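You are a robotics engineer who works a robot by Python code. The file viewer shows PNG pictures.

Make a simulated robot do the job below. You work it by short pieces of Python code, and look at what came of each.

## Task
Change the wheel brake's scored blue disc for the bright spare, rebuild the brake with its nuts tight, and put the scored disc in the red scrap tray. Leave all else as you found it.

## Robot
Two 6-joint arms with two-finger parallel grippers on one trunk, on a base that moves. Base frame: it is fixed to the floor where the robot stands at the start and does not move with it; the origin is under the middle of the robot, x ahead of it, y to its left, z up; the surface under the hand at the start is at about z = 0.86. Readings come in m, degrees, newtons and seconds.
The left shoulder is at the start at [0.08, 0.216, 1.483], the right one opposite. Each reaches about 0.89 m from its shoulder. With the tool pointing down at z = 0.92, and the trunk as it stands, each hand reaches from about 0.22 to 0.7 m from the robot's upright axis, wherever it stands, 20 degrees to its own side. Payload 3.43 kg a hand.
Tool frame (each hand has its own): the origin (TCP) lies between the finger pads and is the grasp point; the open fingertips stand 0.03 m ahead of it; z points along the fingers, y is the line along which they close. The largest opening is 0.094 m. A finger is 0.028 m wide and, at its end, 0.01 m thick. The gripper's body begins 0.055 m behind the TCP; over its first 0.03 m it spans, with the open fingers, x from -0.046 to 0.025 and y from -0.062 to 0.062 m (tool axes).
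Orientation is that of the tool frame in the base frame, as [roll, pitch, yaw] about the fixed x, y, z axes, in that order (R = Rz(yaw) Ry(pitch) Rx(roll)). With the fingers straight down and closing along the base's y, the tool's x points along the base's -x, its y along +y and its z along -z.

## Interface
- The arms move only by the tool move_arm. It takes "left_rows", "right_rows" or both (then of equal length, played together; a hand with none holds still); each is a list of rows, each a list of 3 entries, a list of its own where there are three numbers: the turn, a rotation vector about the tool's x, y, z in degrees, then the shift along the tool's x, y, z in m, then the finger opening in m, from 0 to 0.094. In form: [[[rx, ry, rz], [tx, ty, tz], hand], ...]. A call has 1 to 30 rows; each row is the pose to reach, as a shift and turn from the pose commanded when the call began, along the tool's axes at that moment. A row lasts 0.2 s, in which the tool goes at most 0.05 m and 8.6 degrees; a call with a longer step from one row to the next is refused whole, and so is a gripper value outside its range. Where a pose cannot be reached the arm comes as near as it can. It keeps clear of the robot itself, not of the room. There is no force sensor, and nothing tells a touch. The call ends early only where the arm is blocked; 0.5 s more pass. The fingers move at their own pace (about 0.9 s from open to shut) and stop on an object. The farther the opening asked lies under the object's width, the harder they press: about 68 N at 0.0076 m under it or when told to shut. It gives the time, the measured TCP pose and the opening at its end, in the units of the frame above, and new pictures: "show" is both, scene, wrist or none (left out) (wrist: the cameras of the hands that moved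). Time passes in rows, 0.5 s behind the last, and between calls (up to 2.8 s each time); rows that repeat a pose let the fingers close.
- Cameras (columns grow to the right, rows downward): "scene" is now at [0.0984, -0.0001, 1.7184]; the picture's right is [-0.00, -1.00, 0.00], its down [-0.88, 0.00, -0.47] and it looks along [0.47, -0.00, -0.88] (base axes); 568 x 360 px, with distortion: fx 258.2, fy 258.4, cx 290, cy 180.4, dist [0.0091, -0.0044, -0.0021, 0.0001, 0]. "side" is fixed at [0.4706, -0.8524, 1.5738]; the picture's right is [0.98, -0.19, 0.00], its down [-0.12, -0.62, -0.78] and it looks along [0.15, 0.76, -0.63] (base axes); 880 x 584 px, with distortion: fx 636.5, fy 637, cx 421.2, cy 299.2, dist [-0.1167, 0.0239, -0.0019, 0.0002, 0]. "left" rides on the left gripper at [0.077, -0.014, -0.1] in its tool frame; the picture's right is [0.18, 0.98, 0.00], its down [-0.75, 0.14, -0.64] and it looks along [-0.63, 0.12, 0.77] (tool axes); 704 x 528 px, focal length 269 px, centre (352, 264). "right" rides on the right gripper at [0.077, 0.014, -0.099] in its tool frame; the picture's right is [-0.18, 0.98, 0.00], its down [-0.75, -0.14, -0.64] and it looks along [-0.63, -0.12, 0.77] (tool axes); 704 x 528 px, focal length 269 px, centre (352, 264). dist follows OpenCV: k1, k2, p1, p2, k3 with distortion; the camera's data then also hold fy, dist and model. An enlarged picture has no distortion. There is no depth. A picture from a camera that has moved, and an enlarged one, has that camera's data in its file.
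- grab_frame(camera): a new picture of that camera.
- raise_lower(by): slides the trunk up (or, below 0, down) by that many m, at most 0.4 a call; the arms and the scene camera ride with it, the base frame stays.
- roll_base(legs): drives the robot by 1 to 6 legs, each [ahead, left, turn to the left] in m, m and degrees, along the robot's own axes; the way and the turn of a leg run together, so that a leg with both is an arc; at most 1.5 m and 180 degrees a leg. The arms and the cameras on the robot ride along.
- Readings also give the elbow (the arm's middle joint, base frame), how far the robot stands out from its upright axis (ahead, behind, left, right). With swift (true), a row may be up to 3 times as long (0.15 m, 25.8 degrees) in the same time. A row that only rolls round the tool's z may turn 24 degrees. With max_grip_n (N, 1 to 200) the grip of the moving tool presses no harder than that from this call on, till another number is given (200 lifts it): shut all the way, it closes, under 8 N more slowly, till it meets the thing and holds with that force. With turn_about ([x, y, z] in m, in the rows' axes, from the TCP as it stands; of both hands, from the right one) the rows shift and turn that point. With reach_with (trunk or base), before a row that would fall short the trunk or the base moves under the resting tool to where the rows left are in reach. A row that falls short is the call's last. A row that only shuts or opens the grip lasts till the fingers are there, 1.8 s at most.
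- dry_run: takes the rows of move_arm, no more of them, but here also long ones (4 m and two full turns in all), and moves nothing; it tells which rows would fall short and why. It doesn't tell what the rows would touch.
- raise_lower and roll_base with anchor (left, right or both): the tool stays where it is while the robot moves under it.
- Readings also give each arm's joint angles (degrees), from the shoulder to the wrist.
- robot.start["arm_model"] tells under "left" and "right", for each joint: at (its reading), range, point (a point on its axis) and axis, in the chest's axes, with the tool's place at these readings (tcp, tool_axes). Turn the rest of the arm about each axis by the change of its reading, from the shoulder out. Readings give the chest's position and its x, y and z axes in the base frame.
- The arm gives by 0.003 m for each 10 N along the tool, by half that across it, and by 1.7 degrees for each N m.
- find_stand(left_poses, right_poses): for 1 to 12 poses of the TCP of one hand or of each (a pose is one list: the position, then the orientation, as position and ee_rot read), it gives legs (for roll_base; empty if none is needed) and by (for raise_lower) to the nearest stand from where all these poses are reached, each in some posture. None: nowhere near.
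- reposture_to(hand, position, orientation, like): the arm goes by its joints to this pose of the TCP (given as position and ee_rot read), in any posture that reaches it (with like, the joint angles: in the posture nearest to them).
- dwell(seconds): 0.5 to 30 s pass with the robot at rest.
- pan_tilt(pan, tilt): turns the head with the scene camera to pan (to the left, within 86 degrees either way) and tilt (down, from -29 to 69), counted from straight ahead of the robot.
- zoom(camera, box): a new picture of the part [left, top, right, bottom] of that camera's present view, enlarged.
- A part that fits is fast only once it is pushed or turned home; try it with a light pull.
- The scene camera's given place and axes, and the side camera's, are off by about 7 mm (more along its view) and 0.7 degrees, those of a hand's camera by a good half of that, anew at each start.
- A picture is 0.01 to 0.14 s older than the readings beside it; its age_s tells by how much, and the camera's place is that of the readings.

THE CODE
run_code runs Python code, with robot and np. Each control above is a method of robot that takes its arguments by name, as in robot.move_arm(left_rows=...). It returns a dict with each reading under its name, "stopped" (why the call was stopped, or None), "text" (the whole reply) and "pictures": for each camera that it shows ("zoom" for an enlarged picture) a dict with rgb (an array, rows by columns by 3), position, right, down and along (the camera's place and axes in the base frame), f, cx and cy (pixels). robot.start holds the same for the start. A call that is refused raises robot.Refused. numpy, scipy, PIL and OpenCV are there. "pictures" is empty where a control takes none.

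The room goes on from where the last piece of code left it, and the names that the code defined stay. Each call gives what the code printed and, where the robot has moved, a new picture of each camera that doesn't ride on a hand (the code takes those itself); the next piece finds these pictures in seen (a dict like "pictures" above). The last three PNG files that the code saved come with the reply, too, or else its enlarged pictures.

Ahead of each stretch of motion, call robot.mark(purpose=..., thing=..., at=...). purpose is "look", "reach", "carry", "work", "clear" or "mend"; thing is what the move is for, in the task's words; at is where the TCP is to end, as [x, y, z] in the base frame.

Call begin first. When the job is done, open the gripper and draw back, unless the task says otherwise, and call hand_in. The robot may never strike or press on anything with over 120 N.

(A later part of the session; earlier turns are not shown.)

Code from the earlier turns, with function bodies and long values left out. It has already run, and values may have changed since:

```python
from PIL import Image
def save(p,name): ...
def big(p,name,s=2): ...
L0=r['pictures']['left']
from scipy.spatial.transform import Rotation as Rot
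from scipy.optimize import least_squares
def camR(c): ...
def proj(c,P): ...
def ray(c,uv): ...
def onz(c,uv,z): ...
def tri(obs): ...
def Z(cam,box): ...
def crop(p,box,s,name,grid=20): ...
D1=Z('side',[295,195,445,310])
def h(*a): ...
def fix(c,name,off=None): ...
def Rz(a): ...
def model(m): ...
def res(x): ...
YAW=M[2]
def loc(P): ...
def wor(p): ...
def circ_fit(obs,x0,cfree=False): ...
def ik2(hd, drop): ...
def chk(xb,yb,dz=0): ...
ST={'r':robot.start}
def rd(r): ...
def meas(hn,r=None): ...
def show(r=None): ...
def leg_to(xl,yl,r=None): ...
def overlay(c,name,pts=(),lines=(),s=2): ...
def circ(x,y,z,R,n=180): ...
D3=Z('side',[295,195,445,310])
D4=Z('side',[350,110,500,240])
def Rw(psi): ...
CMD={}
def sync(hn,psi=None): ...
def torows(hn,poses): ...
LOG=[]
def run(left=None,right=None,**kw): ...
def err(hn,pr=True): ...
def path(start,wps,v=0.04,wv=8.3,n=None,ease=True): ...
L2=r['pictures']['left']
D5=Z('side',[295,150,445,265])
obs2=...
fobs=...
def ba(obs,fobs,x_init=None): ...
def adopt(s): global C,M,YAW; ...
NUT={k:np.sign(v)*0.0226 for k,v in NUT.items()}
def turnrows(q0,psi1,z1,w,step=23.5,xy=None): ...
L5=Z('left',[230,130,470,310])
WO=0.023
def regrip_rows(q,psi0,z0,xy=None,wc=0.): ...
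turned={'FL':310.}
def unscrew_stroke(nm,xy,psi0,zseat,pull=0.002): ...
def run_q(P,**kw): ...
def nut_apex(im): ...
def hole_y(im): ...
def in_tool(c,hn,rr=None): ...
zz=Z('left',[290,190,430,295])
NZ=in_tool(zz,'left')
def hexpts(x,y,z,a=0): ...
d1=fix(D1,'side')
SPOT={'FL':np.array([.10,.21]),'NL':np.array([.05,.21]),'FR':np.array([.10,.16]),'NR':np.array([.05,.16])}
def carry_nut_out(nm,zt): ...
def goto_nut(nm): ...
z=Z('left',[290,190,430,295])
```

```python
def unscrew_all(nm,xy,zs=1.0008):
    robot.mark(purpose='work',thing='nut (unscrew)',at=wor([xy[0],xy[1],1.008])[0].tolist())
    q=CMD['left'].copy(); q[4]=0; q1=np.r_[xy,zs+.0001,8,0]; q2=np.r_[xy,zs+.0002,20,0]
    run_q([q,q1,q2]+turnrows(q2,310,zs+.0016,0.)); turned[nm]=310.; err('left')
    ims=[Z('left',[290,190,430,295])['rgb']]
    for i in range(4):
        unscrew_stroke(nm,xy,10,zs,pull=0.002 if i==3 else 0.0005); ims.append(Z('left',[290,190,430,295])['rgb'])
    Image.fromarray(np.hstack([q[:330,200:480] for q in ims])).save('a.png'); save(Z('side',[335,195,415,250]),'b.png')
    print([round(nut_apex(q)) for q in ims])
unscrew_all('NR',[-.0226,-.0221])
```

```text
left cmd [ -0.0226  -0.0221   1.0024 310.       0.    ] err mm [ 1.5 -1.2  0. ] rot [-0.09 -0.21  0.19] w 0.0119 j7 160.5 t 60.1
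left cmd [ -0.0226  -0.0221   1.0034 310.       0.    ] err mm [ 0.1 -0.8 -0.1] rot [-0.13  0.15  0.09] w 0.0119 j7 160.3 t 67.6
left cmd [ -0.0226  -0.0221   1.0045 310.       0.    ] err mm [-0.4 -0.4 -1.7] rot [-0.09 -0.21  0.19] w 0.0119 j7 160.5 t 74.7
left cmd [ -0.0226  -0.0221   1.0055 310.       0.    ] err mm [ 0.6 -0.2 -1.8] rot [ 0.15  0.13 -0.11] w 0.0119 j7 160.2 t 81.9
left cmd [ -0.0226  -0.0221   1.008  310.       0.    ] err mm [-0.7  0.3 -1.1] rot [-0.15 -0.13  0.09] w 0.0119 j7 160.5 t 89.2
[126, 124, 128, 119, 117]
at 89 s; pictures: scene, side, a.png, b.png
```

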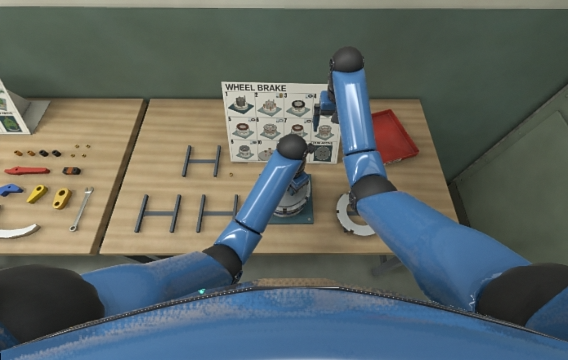

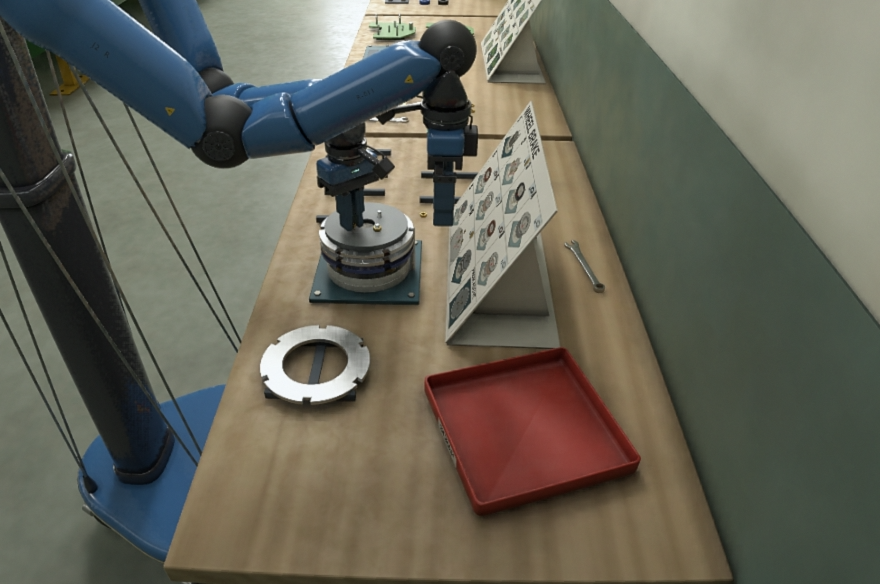

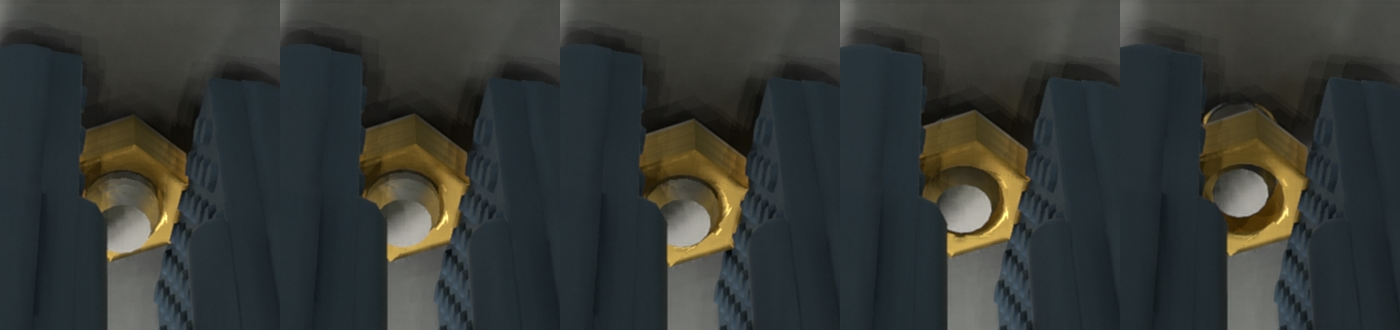

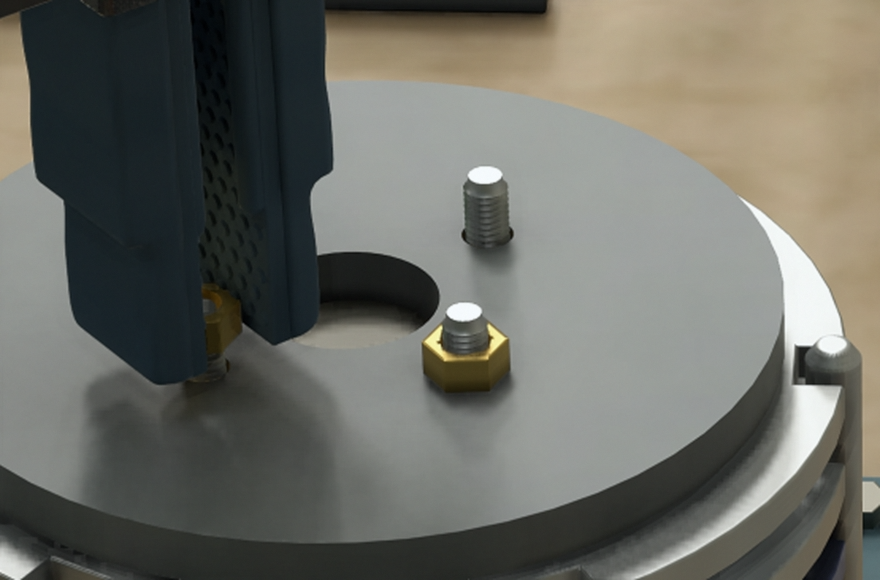

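```python
def carry_nut_out(nm,zt):
    q=CMD['left'].copy(); sx,sy=SPOT[nm]
    robot.mark(purpose='carry',thing='nut, to the bench',at=wor([sx,sy,zt])[0].tolist())
    P=[q+[0,0,.003,0,0],q+[0,0,.009,0,0]]
    P+=path(P[-1],[[q[0],q[1],1.025,q[3]-5,0],[0.5*(q[0]+sx),0.105,1.02,250,0],[sx,sy,0.96,200,0],[sx,sy,zt+.008,180,0]],v=0.03)
    P+=[np.r_[sx,sy,zt+.003,180,0],np.r_[sx,sy,zt,180,0]]
    run_q(P); err('left')
carry_nut_out('NR',0.892); a=Z('left',[290,190,430,295])['rgb']
if ST['r']['left_grip_width']>0.01: goto_nut('NL')
b=Z('left',[290,190,430,295])['rgb']; Image.fromarray(np.hstack([a,b])).save('a.png')
```

```text
left cmd [  0.05    0.16    0.892 180.      0.   ] err mm [-1.2  0.4  0.7] rot [ 0.1  -0.1   0.19] w 0.0118 j7 5.5 t 93.7
26
left cmd [-0.0226  0.0226  1.0012  0.      0.023 ] err mm [-0.5  0.7 -0.1] rot [ 0.2  -0.3   0.09] w 0.0226 j7 -154.8 t 99.8
at 100 s; pictures: scene, side, a.png
```

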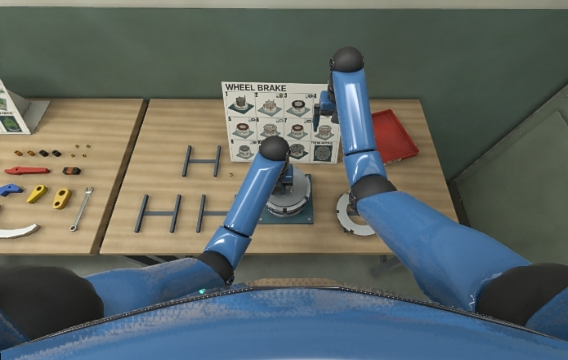

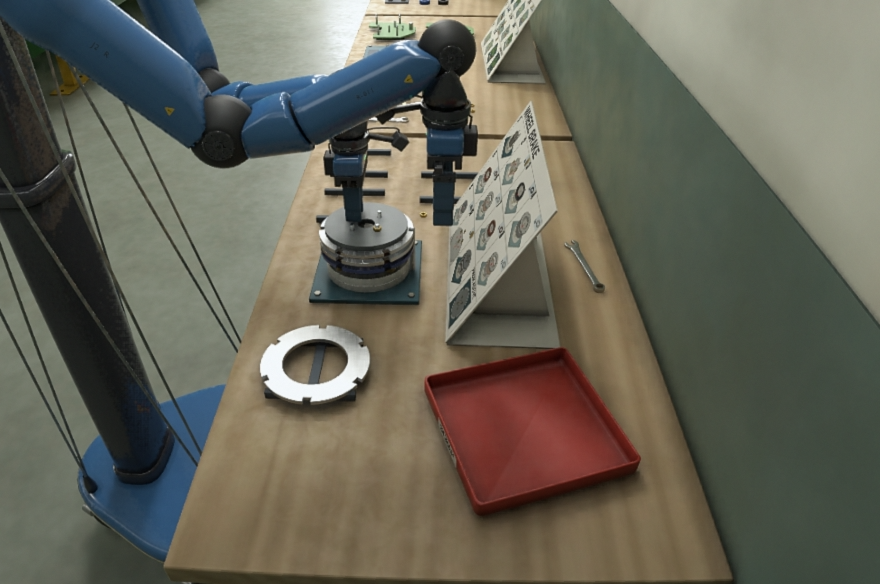

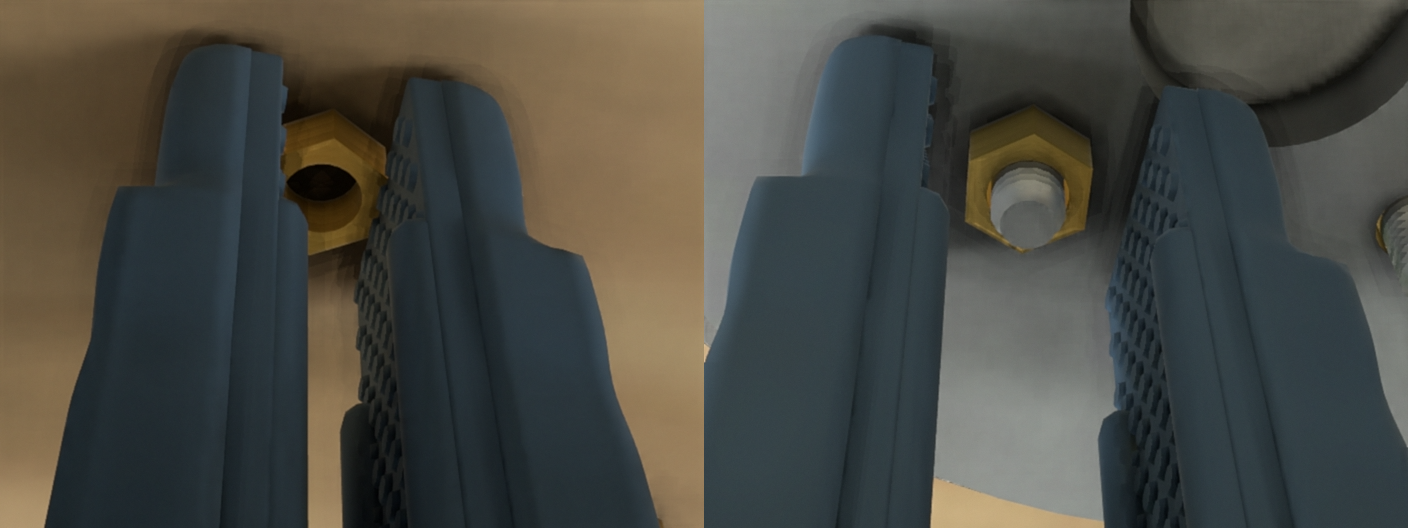

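```python
unscrew_all('NL',[-.0226,.0228])
```

```text
left cmd [ -0.0226   0.0228   1.0024 310.       0.    ] err mm [ 0.6  0.5 -2. ] rot [-0.06  0.08 -0.01] w 0.012 j7 155.1 t 103.9
left cmd [ -0.0226   0.0228   1.0034 310.       0.    ] err mm [-0.4  1.1 -0.7] rot [ 0.   -0.    0.09] w 0.012 j7 155.2 t 111.2
left cmd [ -0.0226   0.0228   1.0045 310.       0.    ] err mm [ 0.4  0.6 -0.8] rot [-0.02 -0.28  0.09] w 0.012 j7 155.1 t 118.5
left cmd [ -0.0226   0.0228   1.0055 310.       0.    ] err mm [ 0.6  1.8 -1. ] rot [0.16 0.27 0.39] w 0.012 j7 155.4 t 125.8
left cmd [ -0.0226   0.0228   1.008  310.       0.    ] err mm [-0.4  1.2 -1.2] rot [-0.    0.    0.49] w 0.012 j7 155.4 t 133.1
[125, 116, 120, 110, 115]
at 133 s; pictures: scene, side, a.png, b.png
```

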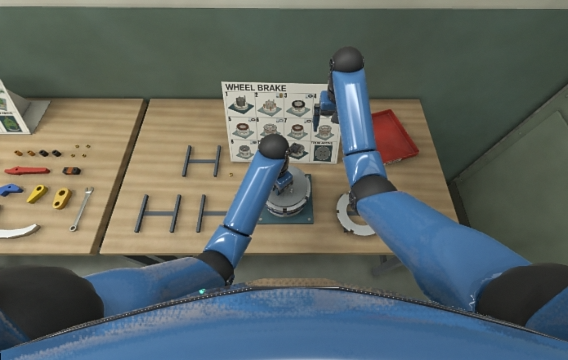

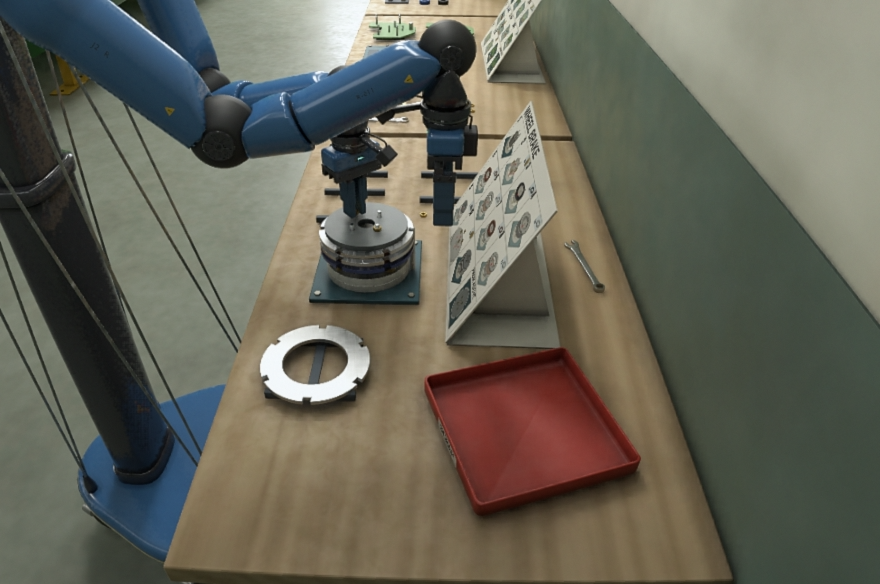

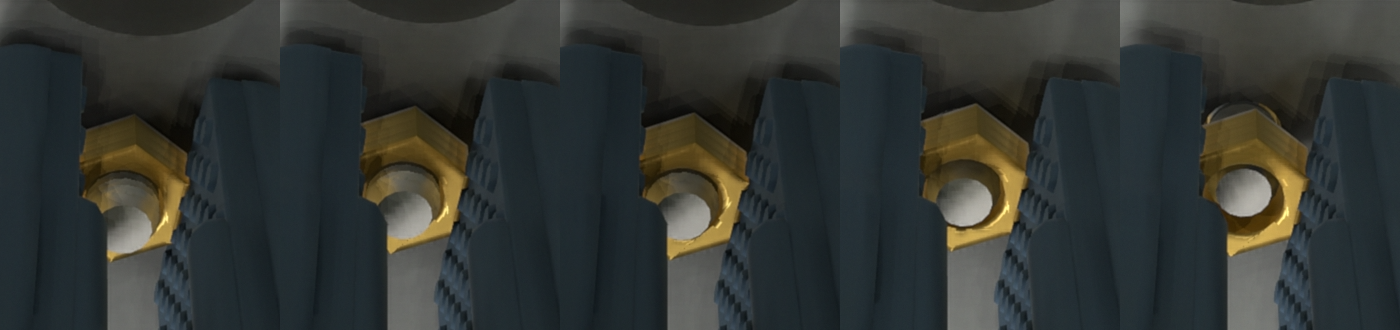

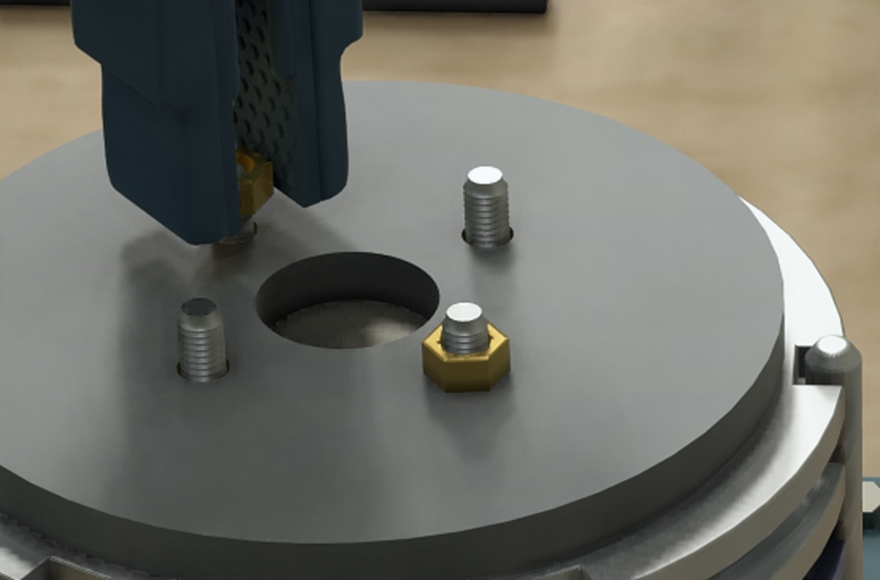

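```python
carry_nut_out('NL',0.892); a=Z('left',[290,190,430,295])['rgb']
if ST['r']['left_grip_width']>0.01: goto_nut('FR')
b=Z('left',[290,190,430,295])['rgb']; Image.fromarray(np.hstack([a,b])).save('a.png')
```

```text
left cmd [  0.05    0.21    0.892 180.      0.   ] err mm [ 0.5 -1.1  0. ] rot [0.2  0.1  0.19] w 0.012 j7 -0.7 t 137.5
26
left cmd [ 0.0226 -0.0226  1.0012  0.      0.023 ] err mm [-0.5  0.9 -0.4] rot [-0.1  -0.1   0.19] w 0.0229 j7 -152.2 t 143.5
at 144 s; pictures: scene, side, a.png
```

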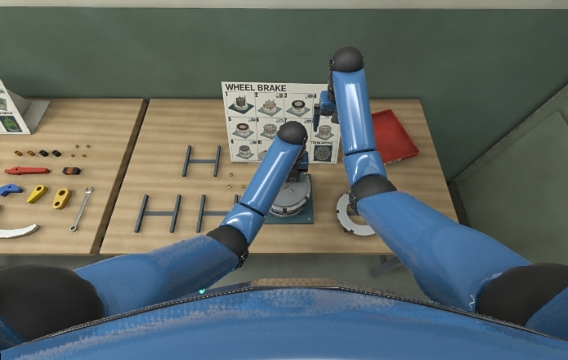

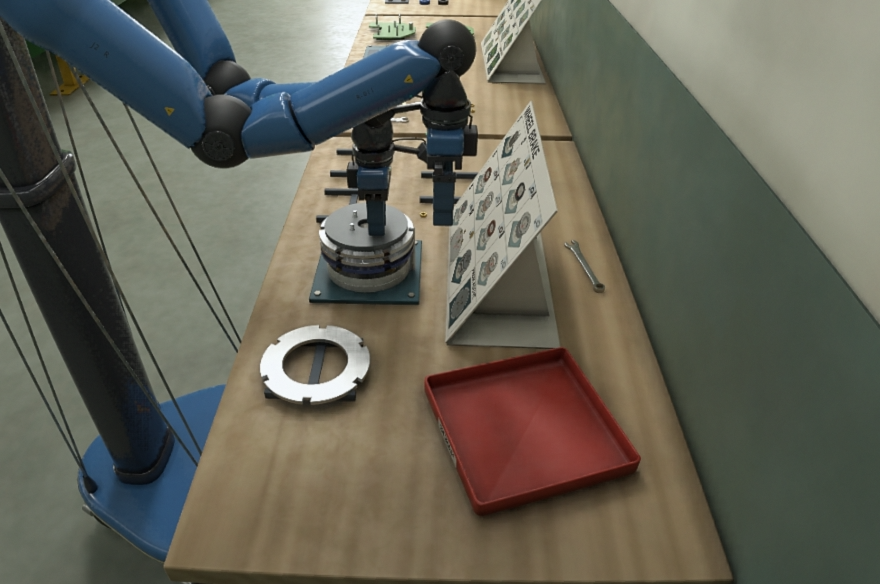

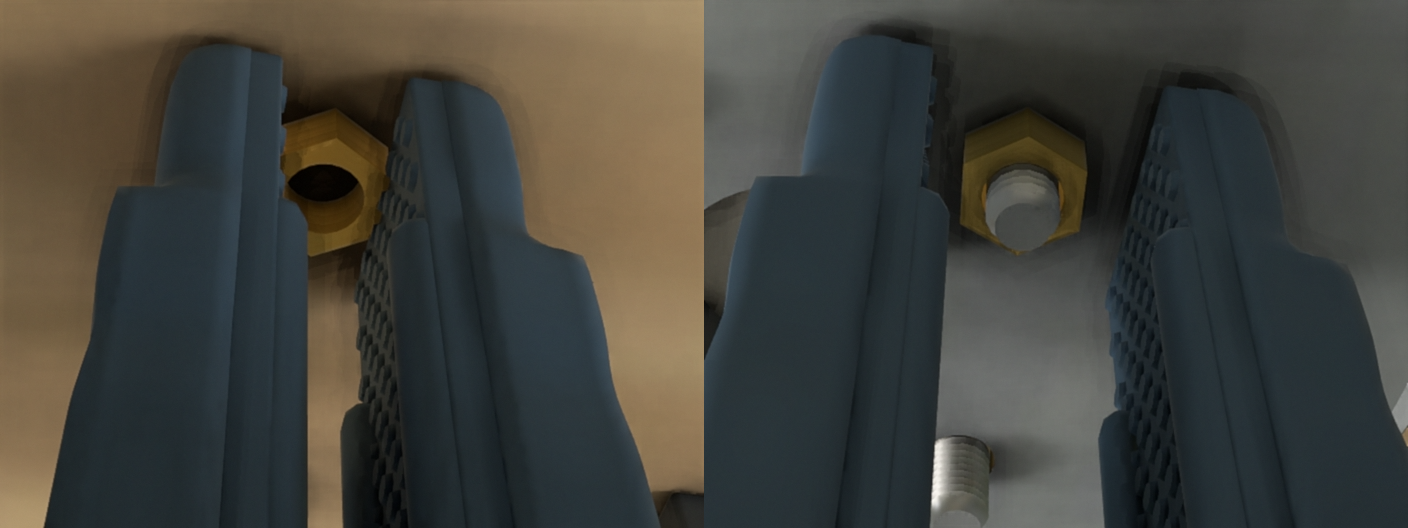

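```python
unscrew_all('FR',[.0226,-.0218])
```

```text
left cmd [  0.0226  -0.0218   1.0024 310.       0.    ] err mm [-0.2  0.5 -1.1] rot [-0.17 -0.27 -0.01] w 0.0118 j7 157.5 t 147.6
left cmd [  0.0226  -0.0218   1.0034 310.       0.    ] err mm [-0.2  0.7 -2. ] rot [ 0.   -0.   -0.11] w 0.0118 j7 157.5 t 154.6
left cmd [  0.0226  -0.0218   1.0045 310.       0.    ] err mm [ 0.8 -1.  -0.1] rot [ 0.14 -0.01  0.09] w 0.0118 j7 157.8 t 162.1
left cmd [  0.0226  -0.0218   1.0055 310.       0.    ] err mm [ 0.5  0.2 -1.2] rot [-0.29 -0.12  0.29] w 0.0118 j7 157.9 t 169.4
left cmd [  0.0226  -0.0218   1.008  310.       0.    ] err mm [-0.9  0.2 -1.3] rot [-0.21  0.09  0.39] w 0.0118 j7 158.0 t 176.5
[119, 120, 120, 118, 119]
at 176 s; pictures: scene, side, a.png, b.png
```

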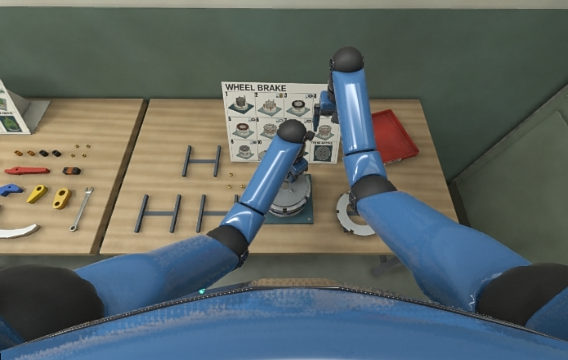

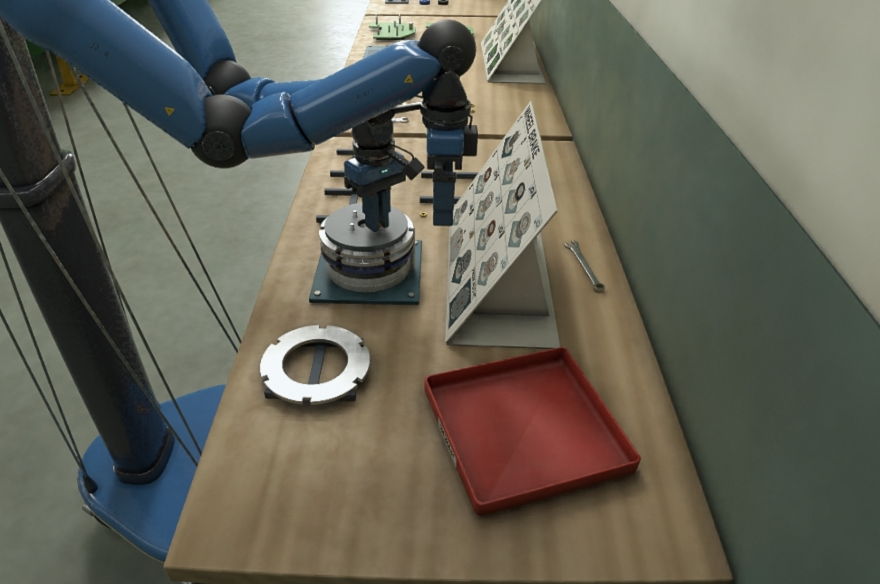

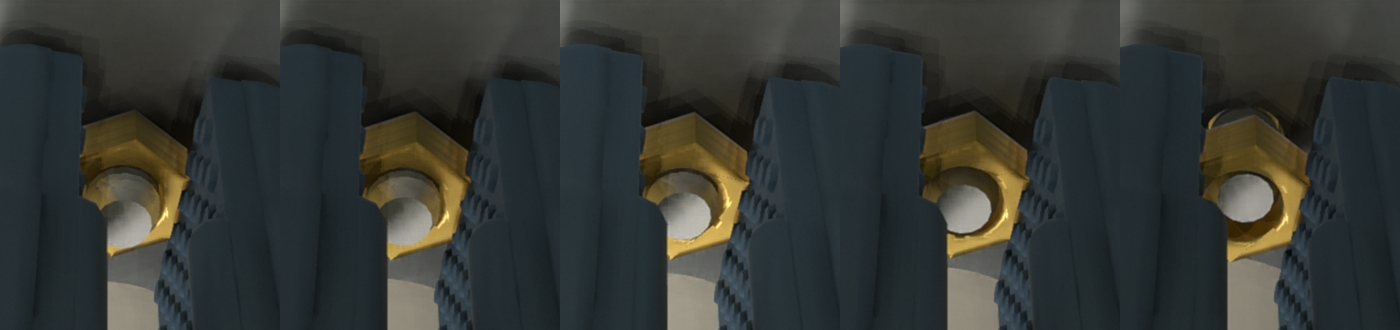

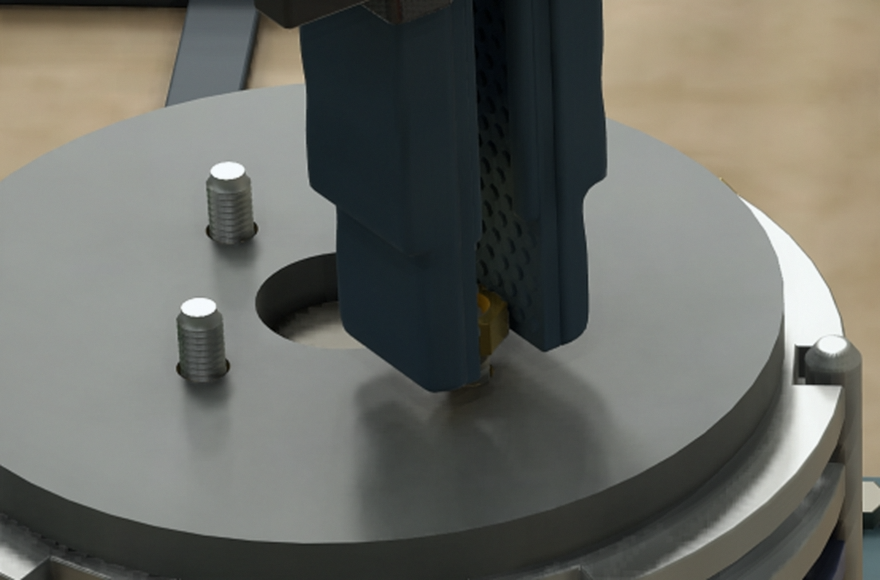

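```python
carry_nut_out('FR',0.8912); save(Z('left',[290,190,430,295]),'a.png')
A=np.array([loc(l[1]['right_position'])[0] for l in LOG]); print(A.mean(0),A.std(0),A[-10:].mean(0)); E=np.array([l[1]['right_ee_rot'] for l in LOG]); E[:,0]%=360; print(E.mean(0),E.std(0),YAW)
l2=fix(L2,'left'); l0=fix(L0,'left'); d4=fix(D4,'side'); d5=fix(D5,'side')
for z in (.875,.877):
    print(z,loc(onz(l2,[h(342,260),h(396,512),h(32,207),h(176,483)],z)).round(4).tolist())
    print(z,loc(onz(l0,[h(803,284),h(682,529),h(1031,394),h(866,587)],z)).round(4).tolist())
    print(z,loc(onz(d5,[h(344,670),h(428,400)],z)).round(4).tolist(),loc(onz(d4,[h(528,719)],z)))
print(loc(tri([(l0,h(803,284)),(l2,h(396,512)),(d5,h(344,670))])[0]))
print([l[1]['trunk travel left (down, up)'] for l in LOG[-5:]])
```

```text
left cmd [  0.1      0.16     0.8912 180.       0.    ] err mm [ 0.9  0.6 -0.8] rot [0.   0.   0.19] w 0.0118 j7 4.8 t 180.9
[ 0.1373 -0.1482  1.1237] [0.0004 0.0006 0.0005] [ 0.1373 -0.1485  1.1237]
[179.9     -0.0355 167.3   ] [0.     0.0478 0.    ] -12.590814718897526
0.875 [[0.0111, 0.1758, 0.875], [-0.1282, 0.1783, 0.875], [0.0102, 0.2947, 0.875], [-0.128, 0.297, 0.875]]
0.875 [[-0.1289, 0.1777, 0.875], [0.0058, 0.1796, 0.875], [-0.1278, 0.295, 0.875], [0.0053, 0.2966, 0.875]]
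0.875 [[-0.1294, 0.1796, 0.875], [-0.1289, 0.2986, 0.875]] [[0.0103 0.2981 0.875 ]]
0.877 [[0.0118, 0.1746, 0.877], [-0.1264, 0.1771, 0.877], [0.0109, 0.2926, 0.877], [-0.1262, 0.2949, 0.877]]
0.877 [[-0.1293, 0.1772, 0.877], [0.0042, 0.179, 0.877], [-0.1282, 0.2934, 0.877], [0.0037, 0.295, 0.877]]
0.877 [[-0.1287, 0.1763, 0.877], [-0.1282, 0.295, 0.877]] [[0.0106 0.2944 0.877 ]]
[[-0.1288  0.1781  0.8752]]
[[-0.833, 0.007], [-0.833, 0.007], [-0.833, 0.007], [-0.833, 0.007], [-0.833, 0.007]]
at 181 s; pictures: scene, side, a.png
```

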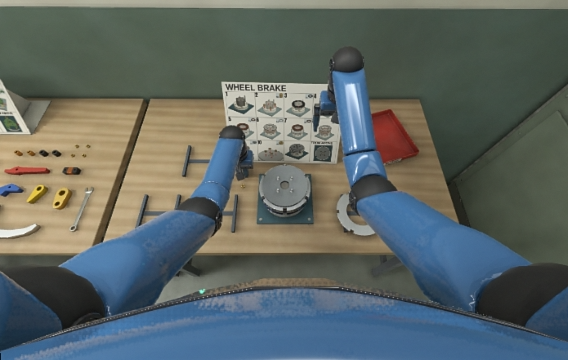

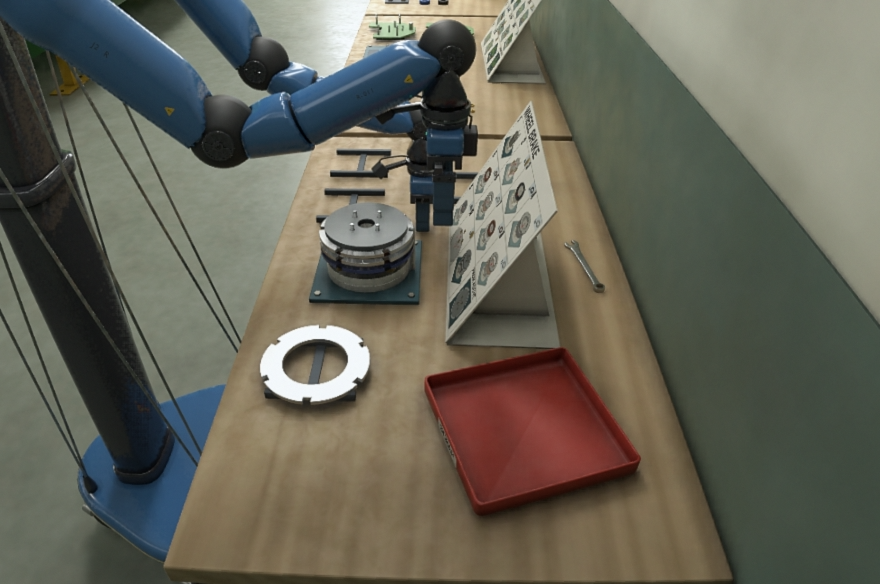

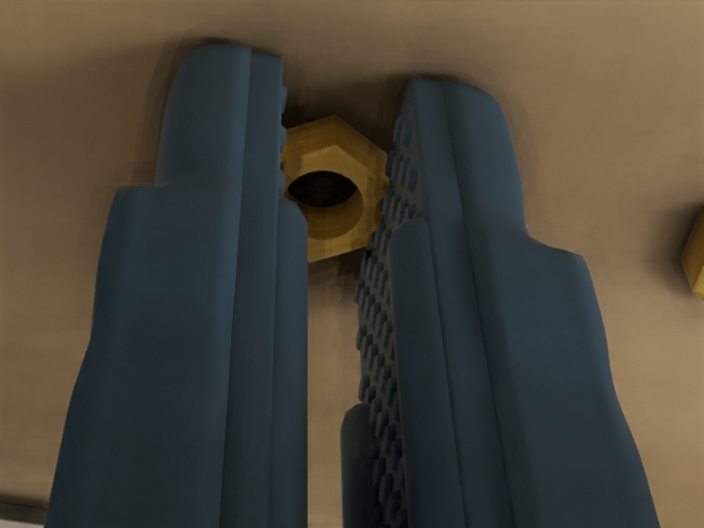

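```python
CMD['right']=np.r_[0.1373,-0.1482,1.1237,179.9,0.094]
def pair(Lw,Rw_,v=0.035,pre=None):
    a=path(CMD['left'] if pre is None else pre[0],Lw,v=v); b=path(CMD['right'] if pre is None else pre[1],Rw_,v=v); n=max(len(a),len(b))
    return path(CMD['left'] if pre is None else pre[0],Lw,v=v,n=n),path(CMD['right'] if pre is None else pre[1],Rw_,v=v,n=n)
def run2(a,b,**kw):
    import io,contextlib
    buf=io.StringIO()
    with contextlib.redirect_stdout(buf): r=run(left=a,right=b,**kw)
    for l in buf.getvalue().split('\n'):
        if l.startswith('TEXT'):
            x=[t for t in eval(l[5:]) if 'joints allow' not in t]
            if x: print(x)
        elif l: print(l)
    err('left'); err('right'); return r
robot.mark(purpose='reach',thing='upper disc pack (top plate, two rotors, stator)',at=wor([0,.0867,.96])[0].tolist())
q=CMD['left'].copy(); q[4]=WO
a,b=pair([[.10,.16,.908,177,.026],[.06,.16,.945,140,.055],[.008,.125,.96,96,.082],[0,.096,.96,90,.082]],
         [[.05,-.14,1.04,235,.088],[.005,-.12,.972,266,.082],[0,-.094,.96,270,.082]],pre=(q,CMD['right']))
run2([q]+a,[CMD['right'].copy()]+b); rP=ST['r']
La=Z('left',[130,60,570,390]); Ra=Z('right',[130,60,570,390]); big(La,'a.png'); big(Ra,'b.png'); Da=Z('side',[295,195,445,310]); big(Da,'c.png')
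```

```text
left cmd [ 0.     0.096  0.96  90.     0.082] err mm [-0.8  0.7 -0.5] rot [ 0.1   0.2  -0.11] w 0.0811 j7 -75.5 t 184.8
right cmd [  0.     -0.094   0.96  270.      0.082] err mm [ 0.2 -1.1 -0.2] rot [ 0.1   0.1  -0.01] w 0.082 j7 -71.9 t 184.8
at 185 s; pictures: scene, side, a.png, b.png, c.png
```

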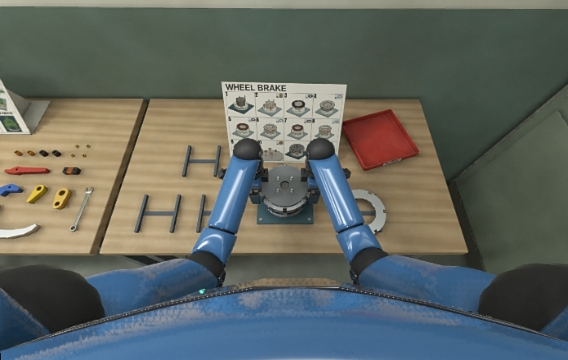

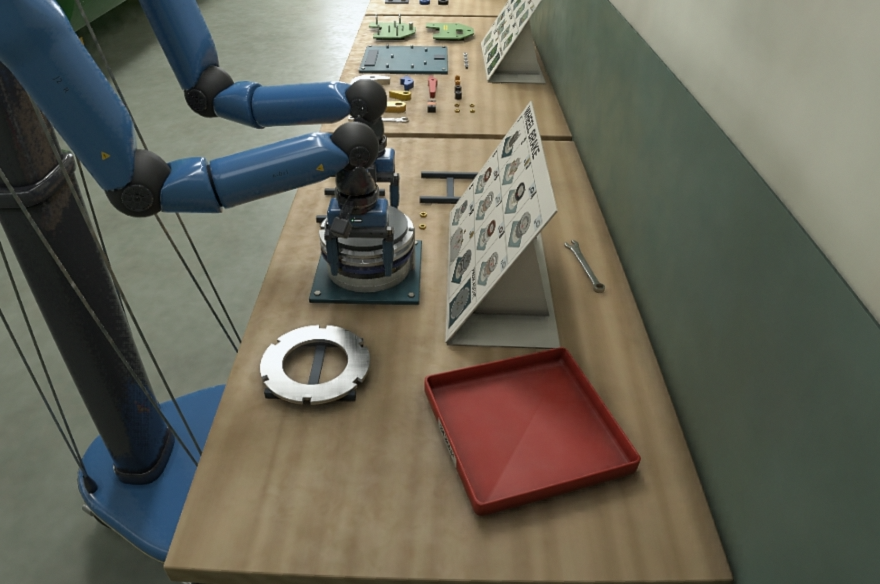

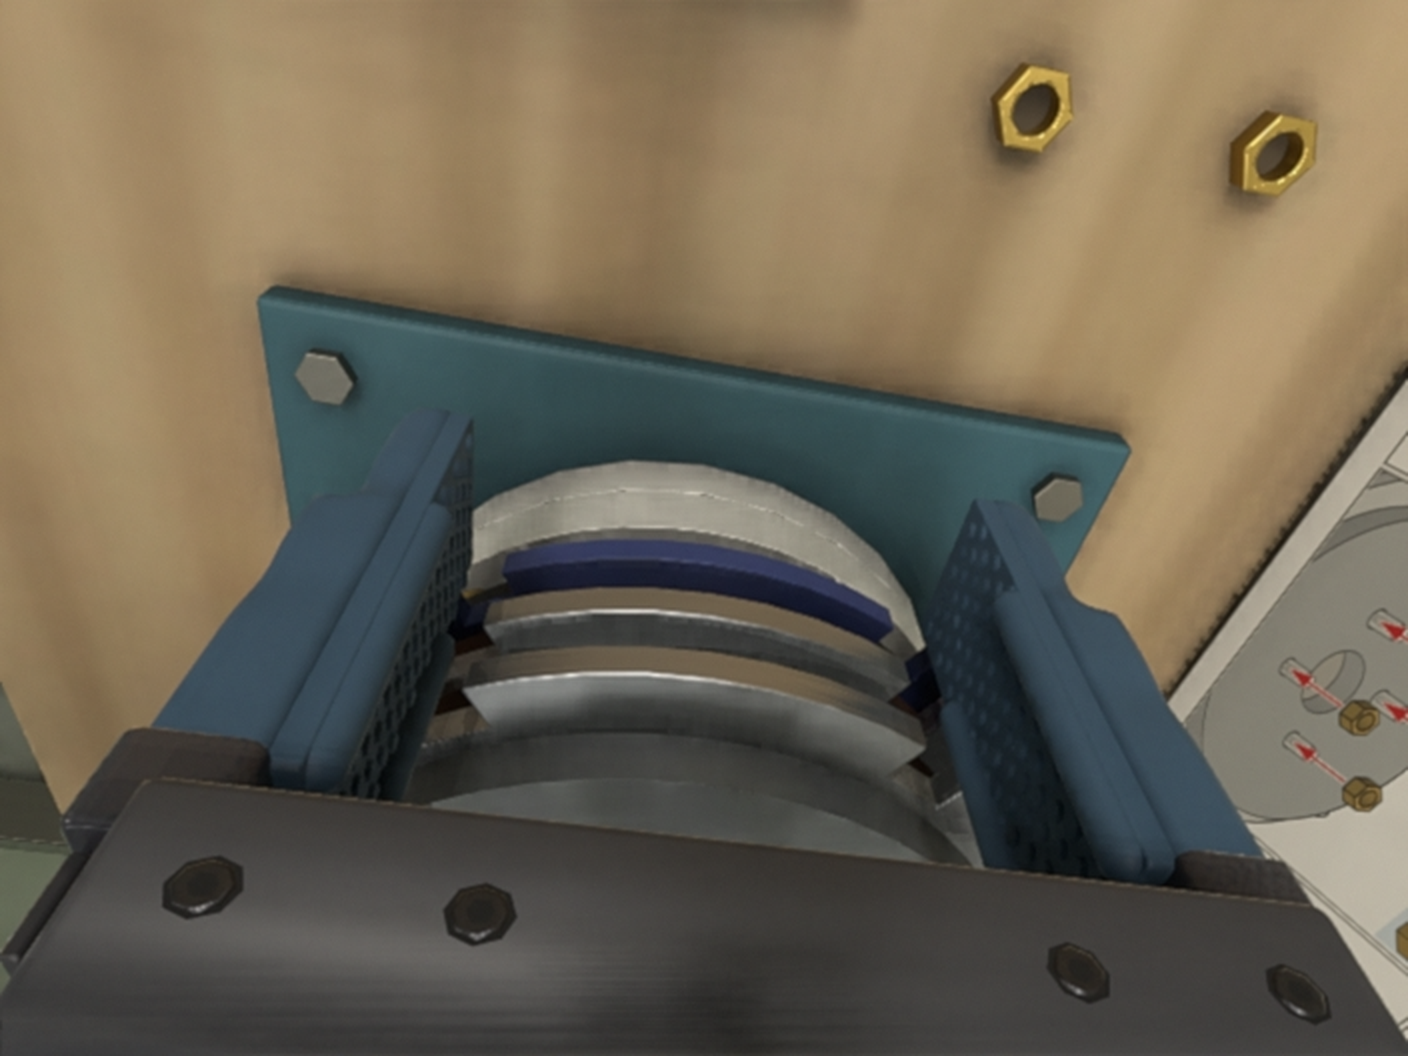

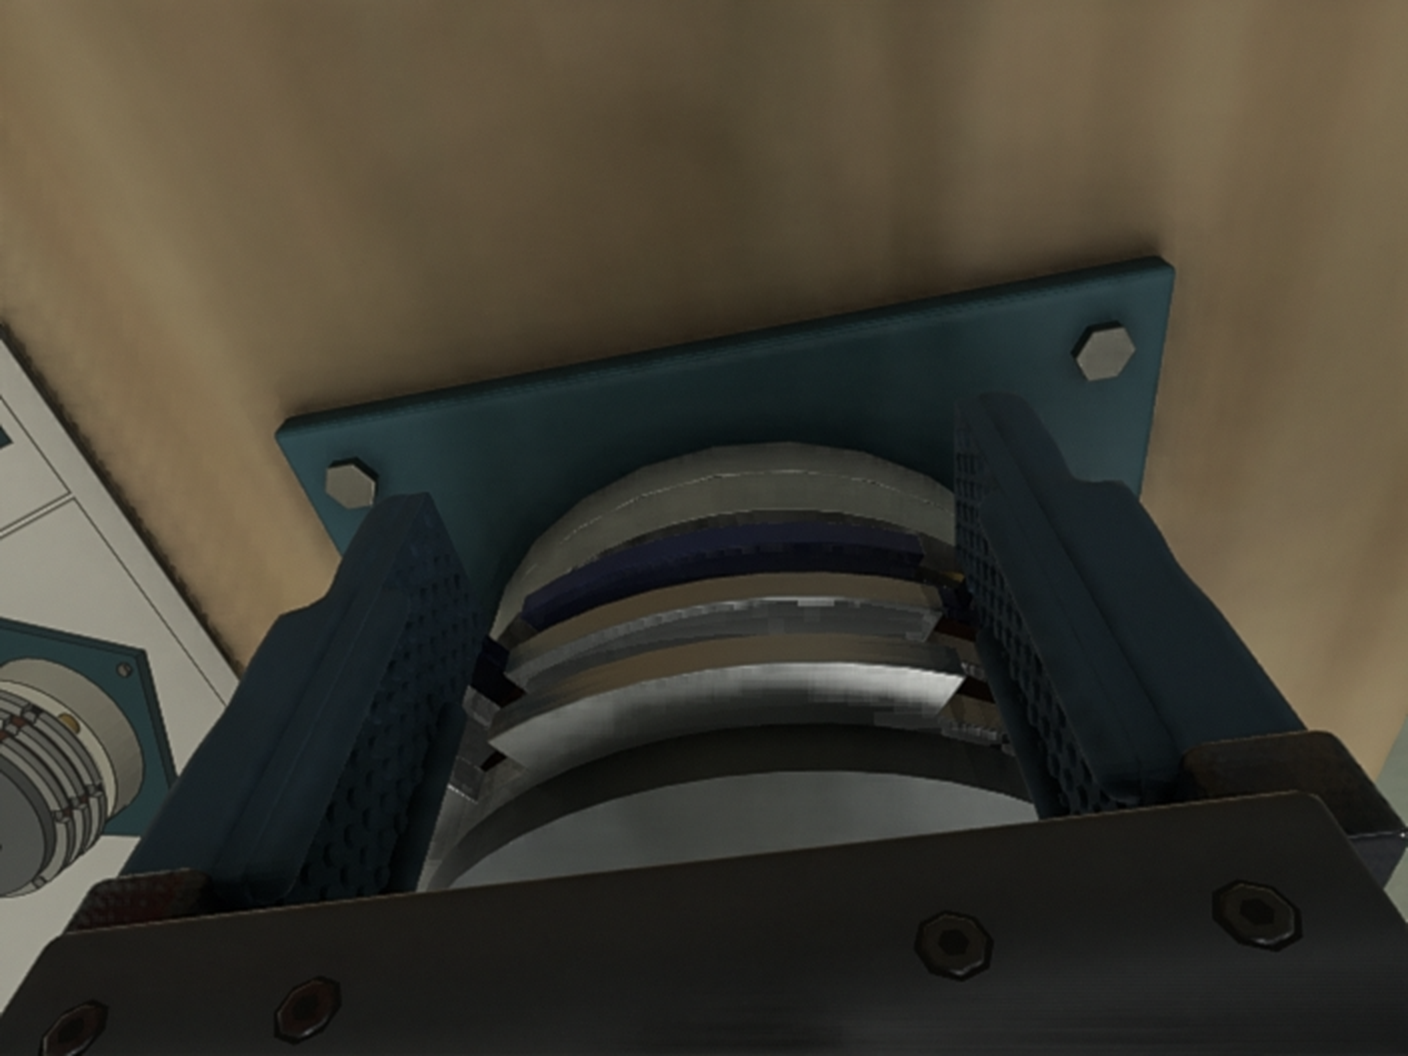

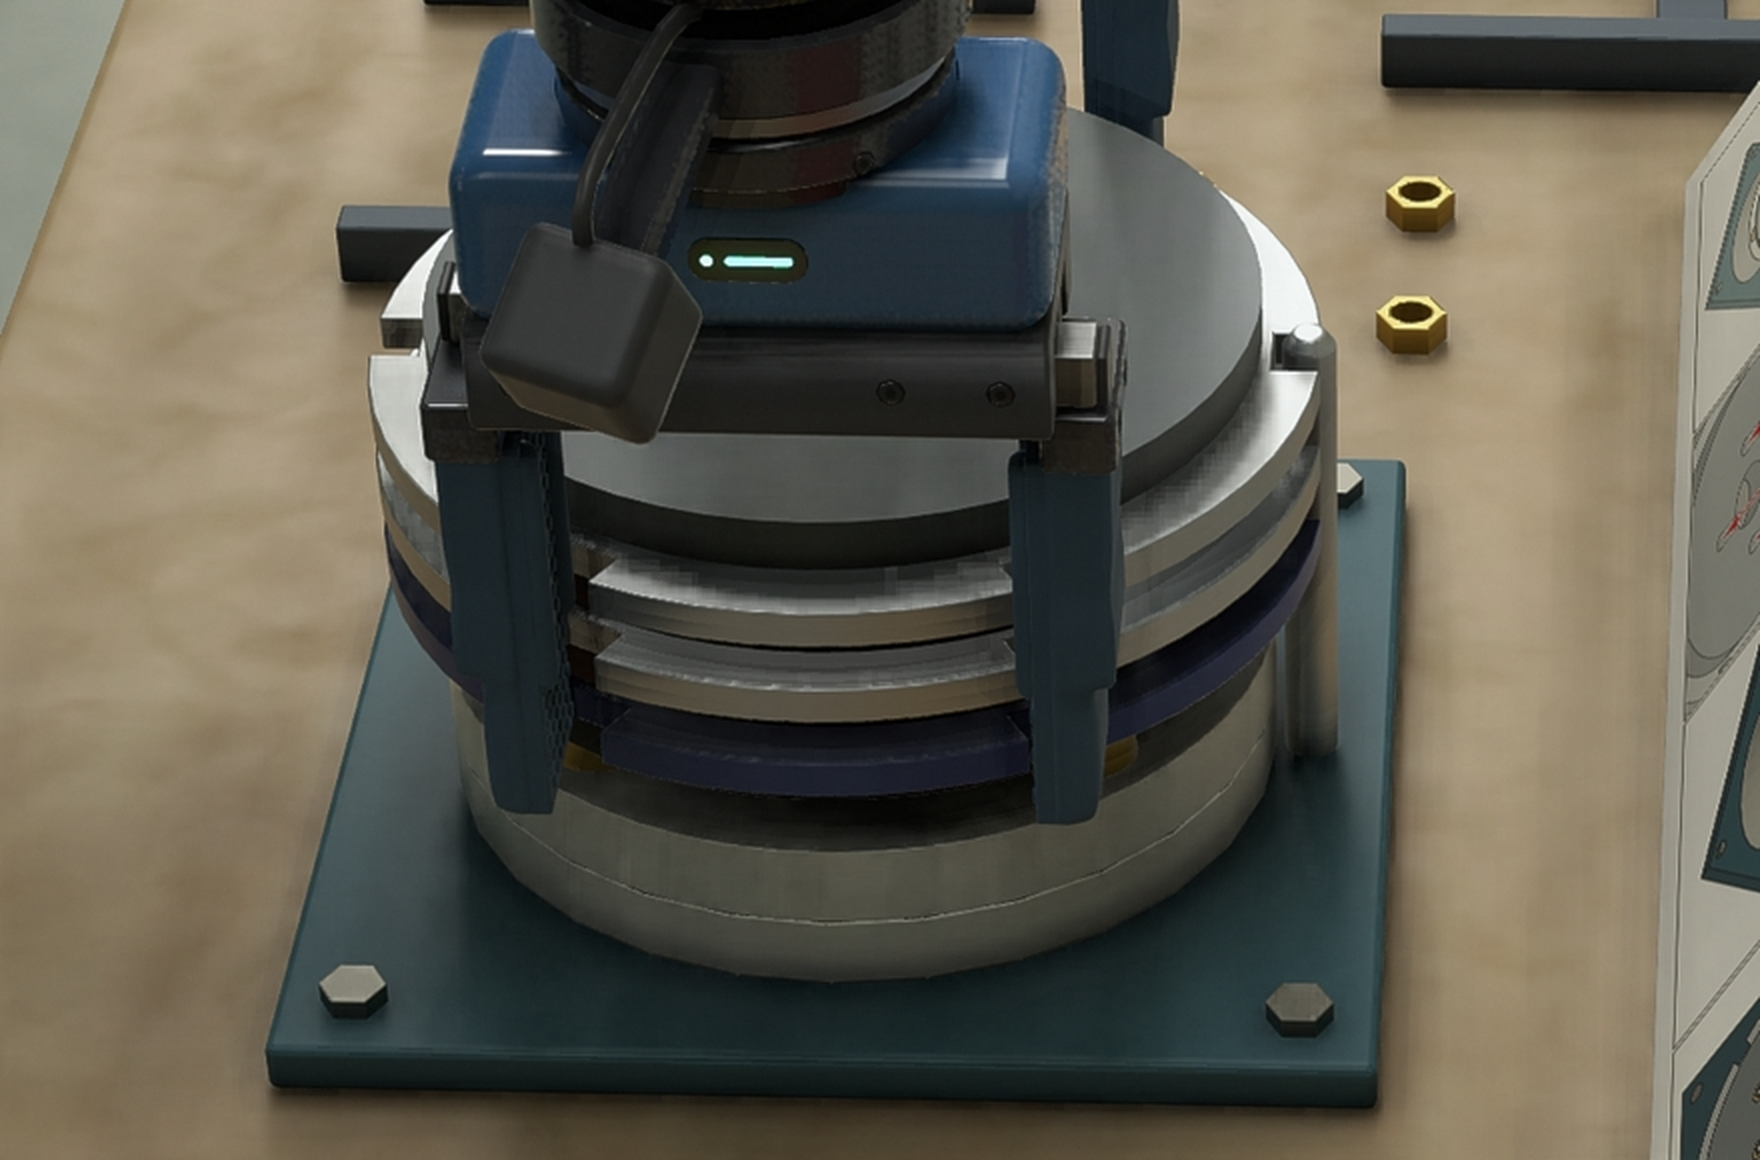

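```python
_model0=model
def model(m):
    d=_model0(m); Cc=np.array([m[0],m[1],0]); R=Rz(m[2])
    for lv,dz in (('3',-0.0246),('2',-0.0407),('1',-0.0567)):
        for nm,a in dict(LN=115.4,LF=64.6,RF=-64.6,RN=-115.4).items():
            d['t'+lv+nm]=Cc+R@[.0857*np.cos(np.radians(a)),.0857*np.sin(np.radians(a)),m[4]+dz]
    return d
obs3=obs2+[('left',La,'bNL',h(324,378)),('left',La,'bFL',h(1058,498)),('left',La,'t3LN',h(464,688)),('left',La,'t3LF',h(924,750)),('left',La,'t2LN',h(485,626)),
 ('right',Ra,'bFR',h(349,484)),('right',Ra,'bNR',h(1104,352)),('right',Ra,'t3RF',h(489,743)),('right',Ra,'t3RN',h(962,678)),('right',Ra,'t2RN',h(942,614)),('right',Ra,'t2RF',h(506,680)),
 ('side',D3,'t3RN',h(589,581)),('side',D3,'t3RF',h(1023,591)),('side',D3,'t2RN',h(595,658)),('side',D3,'t2RF',h(1026,667)),
 ('left',L5,'sFR',h(1179,305)),('left',L5,'bFL',h(81,137))]
fobs3=fobs+[('left',La,rP,'left','pad',-1,h(472,418)),('left',La,rP,'left','pad',1,h(977,501)),('right',Ra,rP,'right','pad',-1,h(429,493)),('right',Ra,rP,'right','pad',1,h(955,404))]
sol3=ba(obs3,fobs3)
# hand pose relative to the brake, from each hand camera
def hand_from(c,hn,pts,rr,off,mod):
    p,R=meas(hn,rr); ct=dict(fix(c,hn,off)); Rc=R.T@camR(ct); tc=R.T@(ct['position']-p)
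    def f(x):
        R2=Rot.from_rotvec(x[3:]).as_matrix()@R; c2=dict(c); c2['position']=p+x[:3]+R2@tc; Q=R2@Rc; c2['right'],c2['down'],c2['along']=Q.T
        return np.r_[np.concatenate([(proj(c2,mod[n])[0]-uv)/.7 for n,uv in pts]),x[3:]/.002,x[:3]/.003]
    s=least_squares(f,np.zeros(6),x_scale=.001); return p+s.x[:3],s.fun.round(1)
m3=model(sol3.x[:9])
for hn,c,i in(('left',La,2),('right',Ra,3)):
    p,f=hand_from(c,hn,[(o[2],o[3]) for o in obs3 if o[1] is c],rP,sol3.x[9+6*i:15+6*i],m3)
    print(hn,(p-np.r_[sol3.x[:2],sol3.x[4]-.9818])@Rz(sol3.x[2]),f)
```

```text
model [  0.5646   0.1335 -12.4173   0.0225   0.9828   0.085    0.8753   0.084    0.963 ]
sd [0.0002 0.0002 0.078  0.0001 0.0006 0.0001 0.0006 0.0002 0.0006]
[[-0.0017 -0.0032  0.0013 -0.0015  0.0046 -0.0064]
 [ 0.0019 -0.0007 -0.0062  0.0088 -0.0005 -0.0061]
 [-0.0011  0.0003  0.0013  0.0047 -0.0013  0.0044]
 [ 0.001  -0.0009  0.0064 -0.0083  0.0052  0.0016]]
finger [0.0129 0.0292 0.0009 0.0075]
res [-0.2 -0.8  0.  -0.1 -0.  -0.2 -0.6 -0.1 -0.1 -0.1  0.8  0.5 -0.2  0.4  0.2  0.1 -0.6 -0.4 -0.2 -0.4 -0.1 -1.8  0.8 -1.6  0.9  1.7 -0.2  1.6 -0.1  0.8 -0.3
 -0.2 -0.   0.1 -1.  -0.8  0.3  0.3  0.  -0.1  0.  -0.2 -0.3 -0.1 -0.3 -0.4  0.5 -0.3 -0.3  0.9  0.8 -0.  -0.4  0.5 -0.7 -0.2 -0.1  0.5  0.   0.3 -0.9  0.6
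  1.3 -1.2  0.5 -0.1  0.3 -0.7 -0.8  0.4  1.2  1.4  1.1  0.8 -1.2 -1.7  1.  -0.5 -1.3  2.9  1.1  1.   0.6  0.7  0.2  0.4 -1.7 -1.5  0.9 -3.1  2.2  1.  -3.5
 -0.7  2.8  0.9 -3.5 -0.1 -0.7 -0.1  0.4 -0.4]
[-3.1  1.6 -2.9  1.5  1.5  2.  -1.6  2.4  0.4  0.5  0.1  2.6  1.2 -0.9 -0.1  0.2  1.7 -0.2  0.2  0.3  1.3  0.7  3.  -4.1  3.9 -3.5 -1.3 -0.6  0.6 -1.5]
[-0.4 -0.8  0.2 -0.2  0.6 -0.8  0.5 -0.2 -1.   1.1 -0.1 -0.8 -0.5  0.1  0.4  1.1 -0.3  1.   0.5 -0.4  1.9 -1.9  1.2  0.4 -0.1 -0.5  1.3 -0.3 -0.1 -0.3 -0.1
  0.5 -0.1 -0.  -1.5  0.2 -1.2  0.2 -1.1 -0.5  0.6  0.2 -0.3 -0.1  0.6  0.2  0.1  0.2  0.1 -0.5  0.2 -0.1 -0.4  1.7 -1.3 -0.4 -0.1  0.3  2.1 -0.2  1.2 -0.1
  0.9 -0.  -0.  -0.8  1.  -0.2 -0.  -0.3 -1.8 -1.2  0.6  0.5 -0.4  0.1]
centre in loc [-0.0584 -0.1387  0.    ]
left [0.0007 0.0966 0.9578] [-1.2  0.2  1.6  1.3  0.5  0.9 -1.2 -1.5  0.5 -0.5 -0.1 -0.   0.1  0.3 -0.2 -0.2]
right [-0.     -0.0948  0.9581] [-1.5  2.6  1.5  0.8  0.3  0.9  0.4  0.7 -1.6 -1.3  0.7 -3.   0.5 -0.5  0.3  0.   0.  -0.2]
at 185 s; pictures: none, as the robot has not moved
```

```python
a=[np.r_[0,.090,.9612,90,.081],np.r_[0,.0862,.9615,90,.081]]; b=[np.r_[0,-.089,.9612,270,.081],np.r_[0,-.0850,.9615,270,.081]]
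run2(a,b); rQ=ST['r']
Lb=Z('left',[240,150,480,330]); Rb=Z('right',[224,150,464,330]); big(Lb,'a.png'); big(Rb,'b.png'); Db=Z('side',[320,225,410,290]); save(Db,'c.png')
```

```text
left cmd [ 0.      0.0862  0.9615 90.      0.081 ] err mm [0.3 2.3 0.1] rot [ 0.1   0.2  -0.11] w 0.0811 j7 -74.1 t 185.9
right cmd [  0.      -0.085    0.9615 270.       0.081 ] err mm [ 0.4 -0.2 -0.7] rot [0.1  0.1  0.09] w 0.0811 j7 -70.8 t 185.9
at 186 s; pictures: scene, side, a.png, b.png, c.png
```

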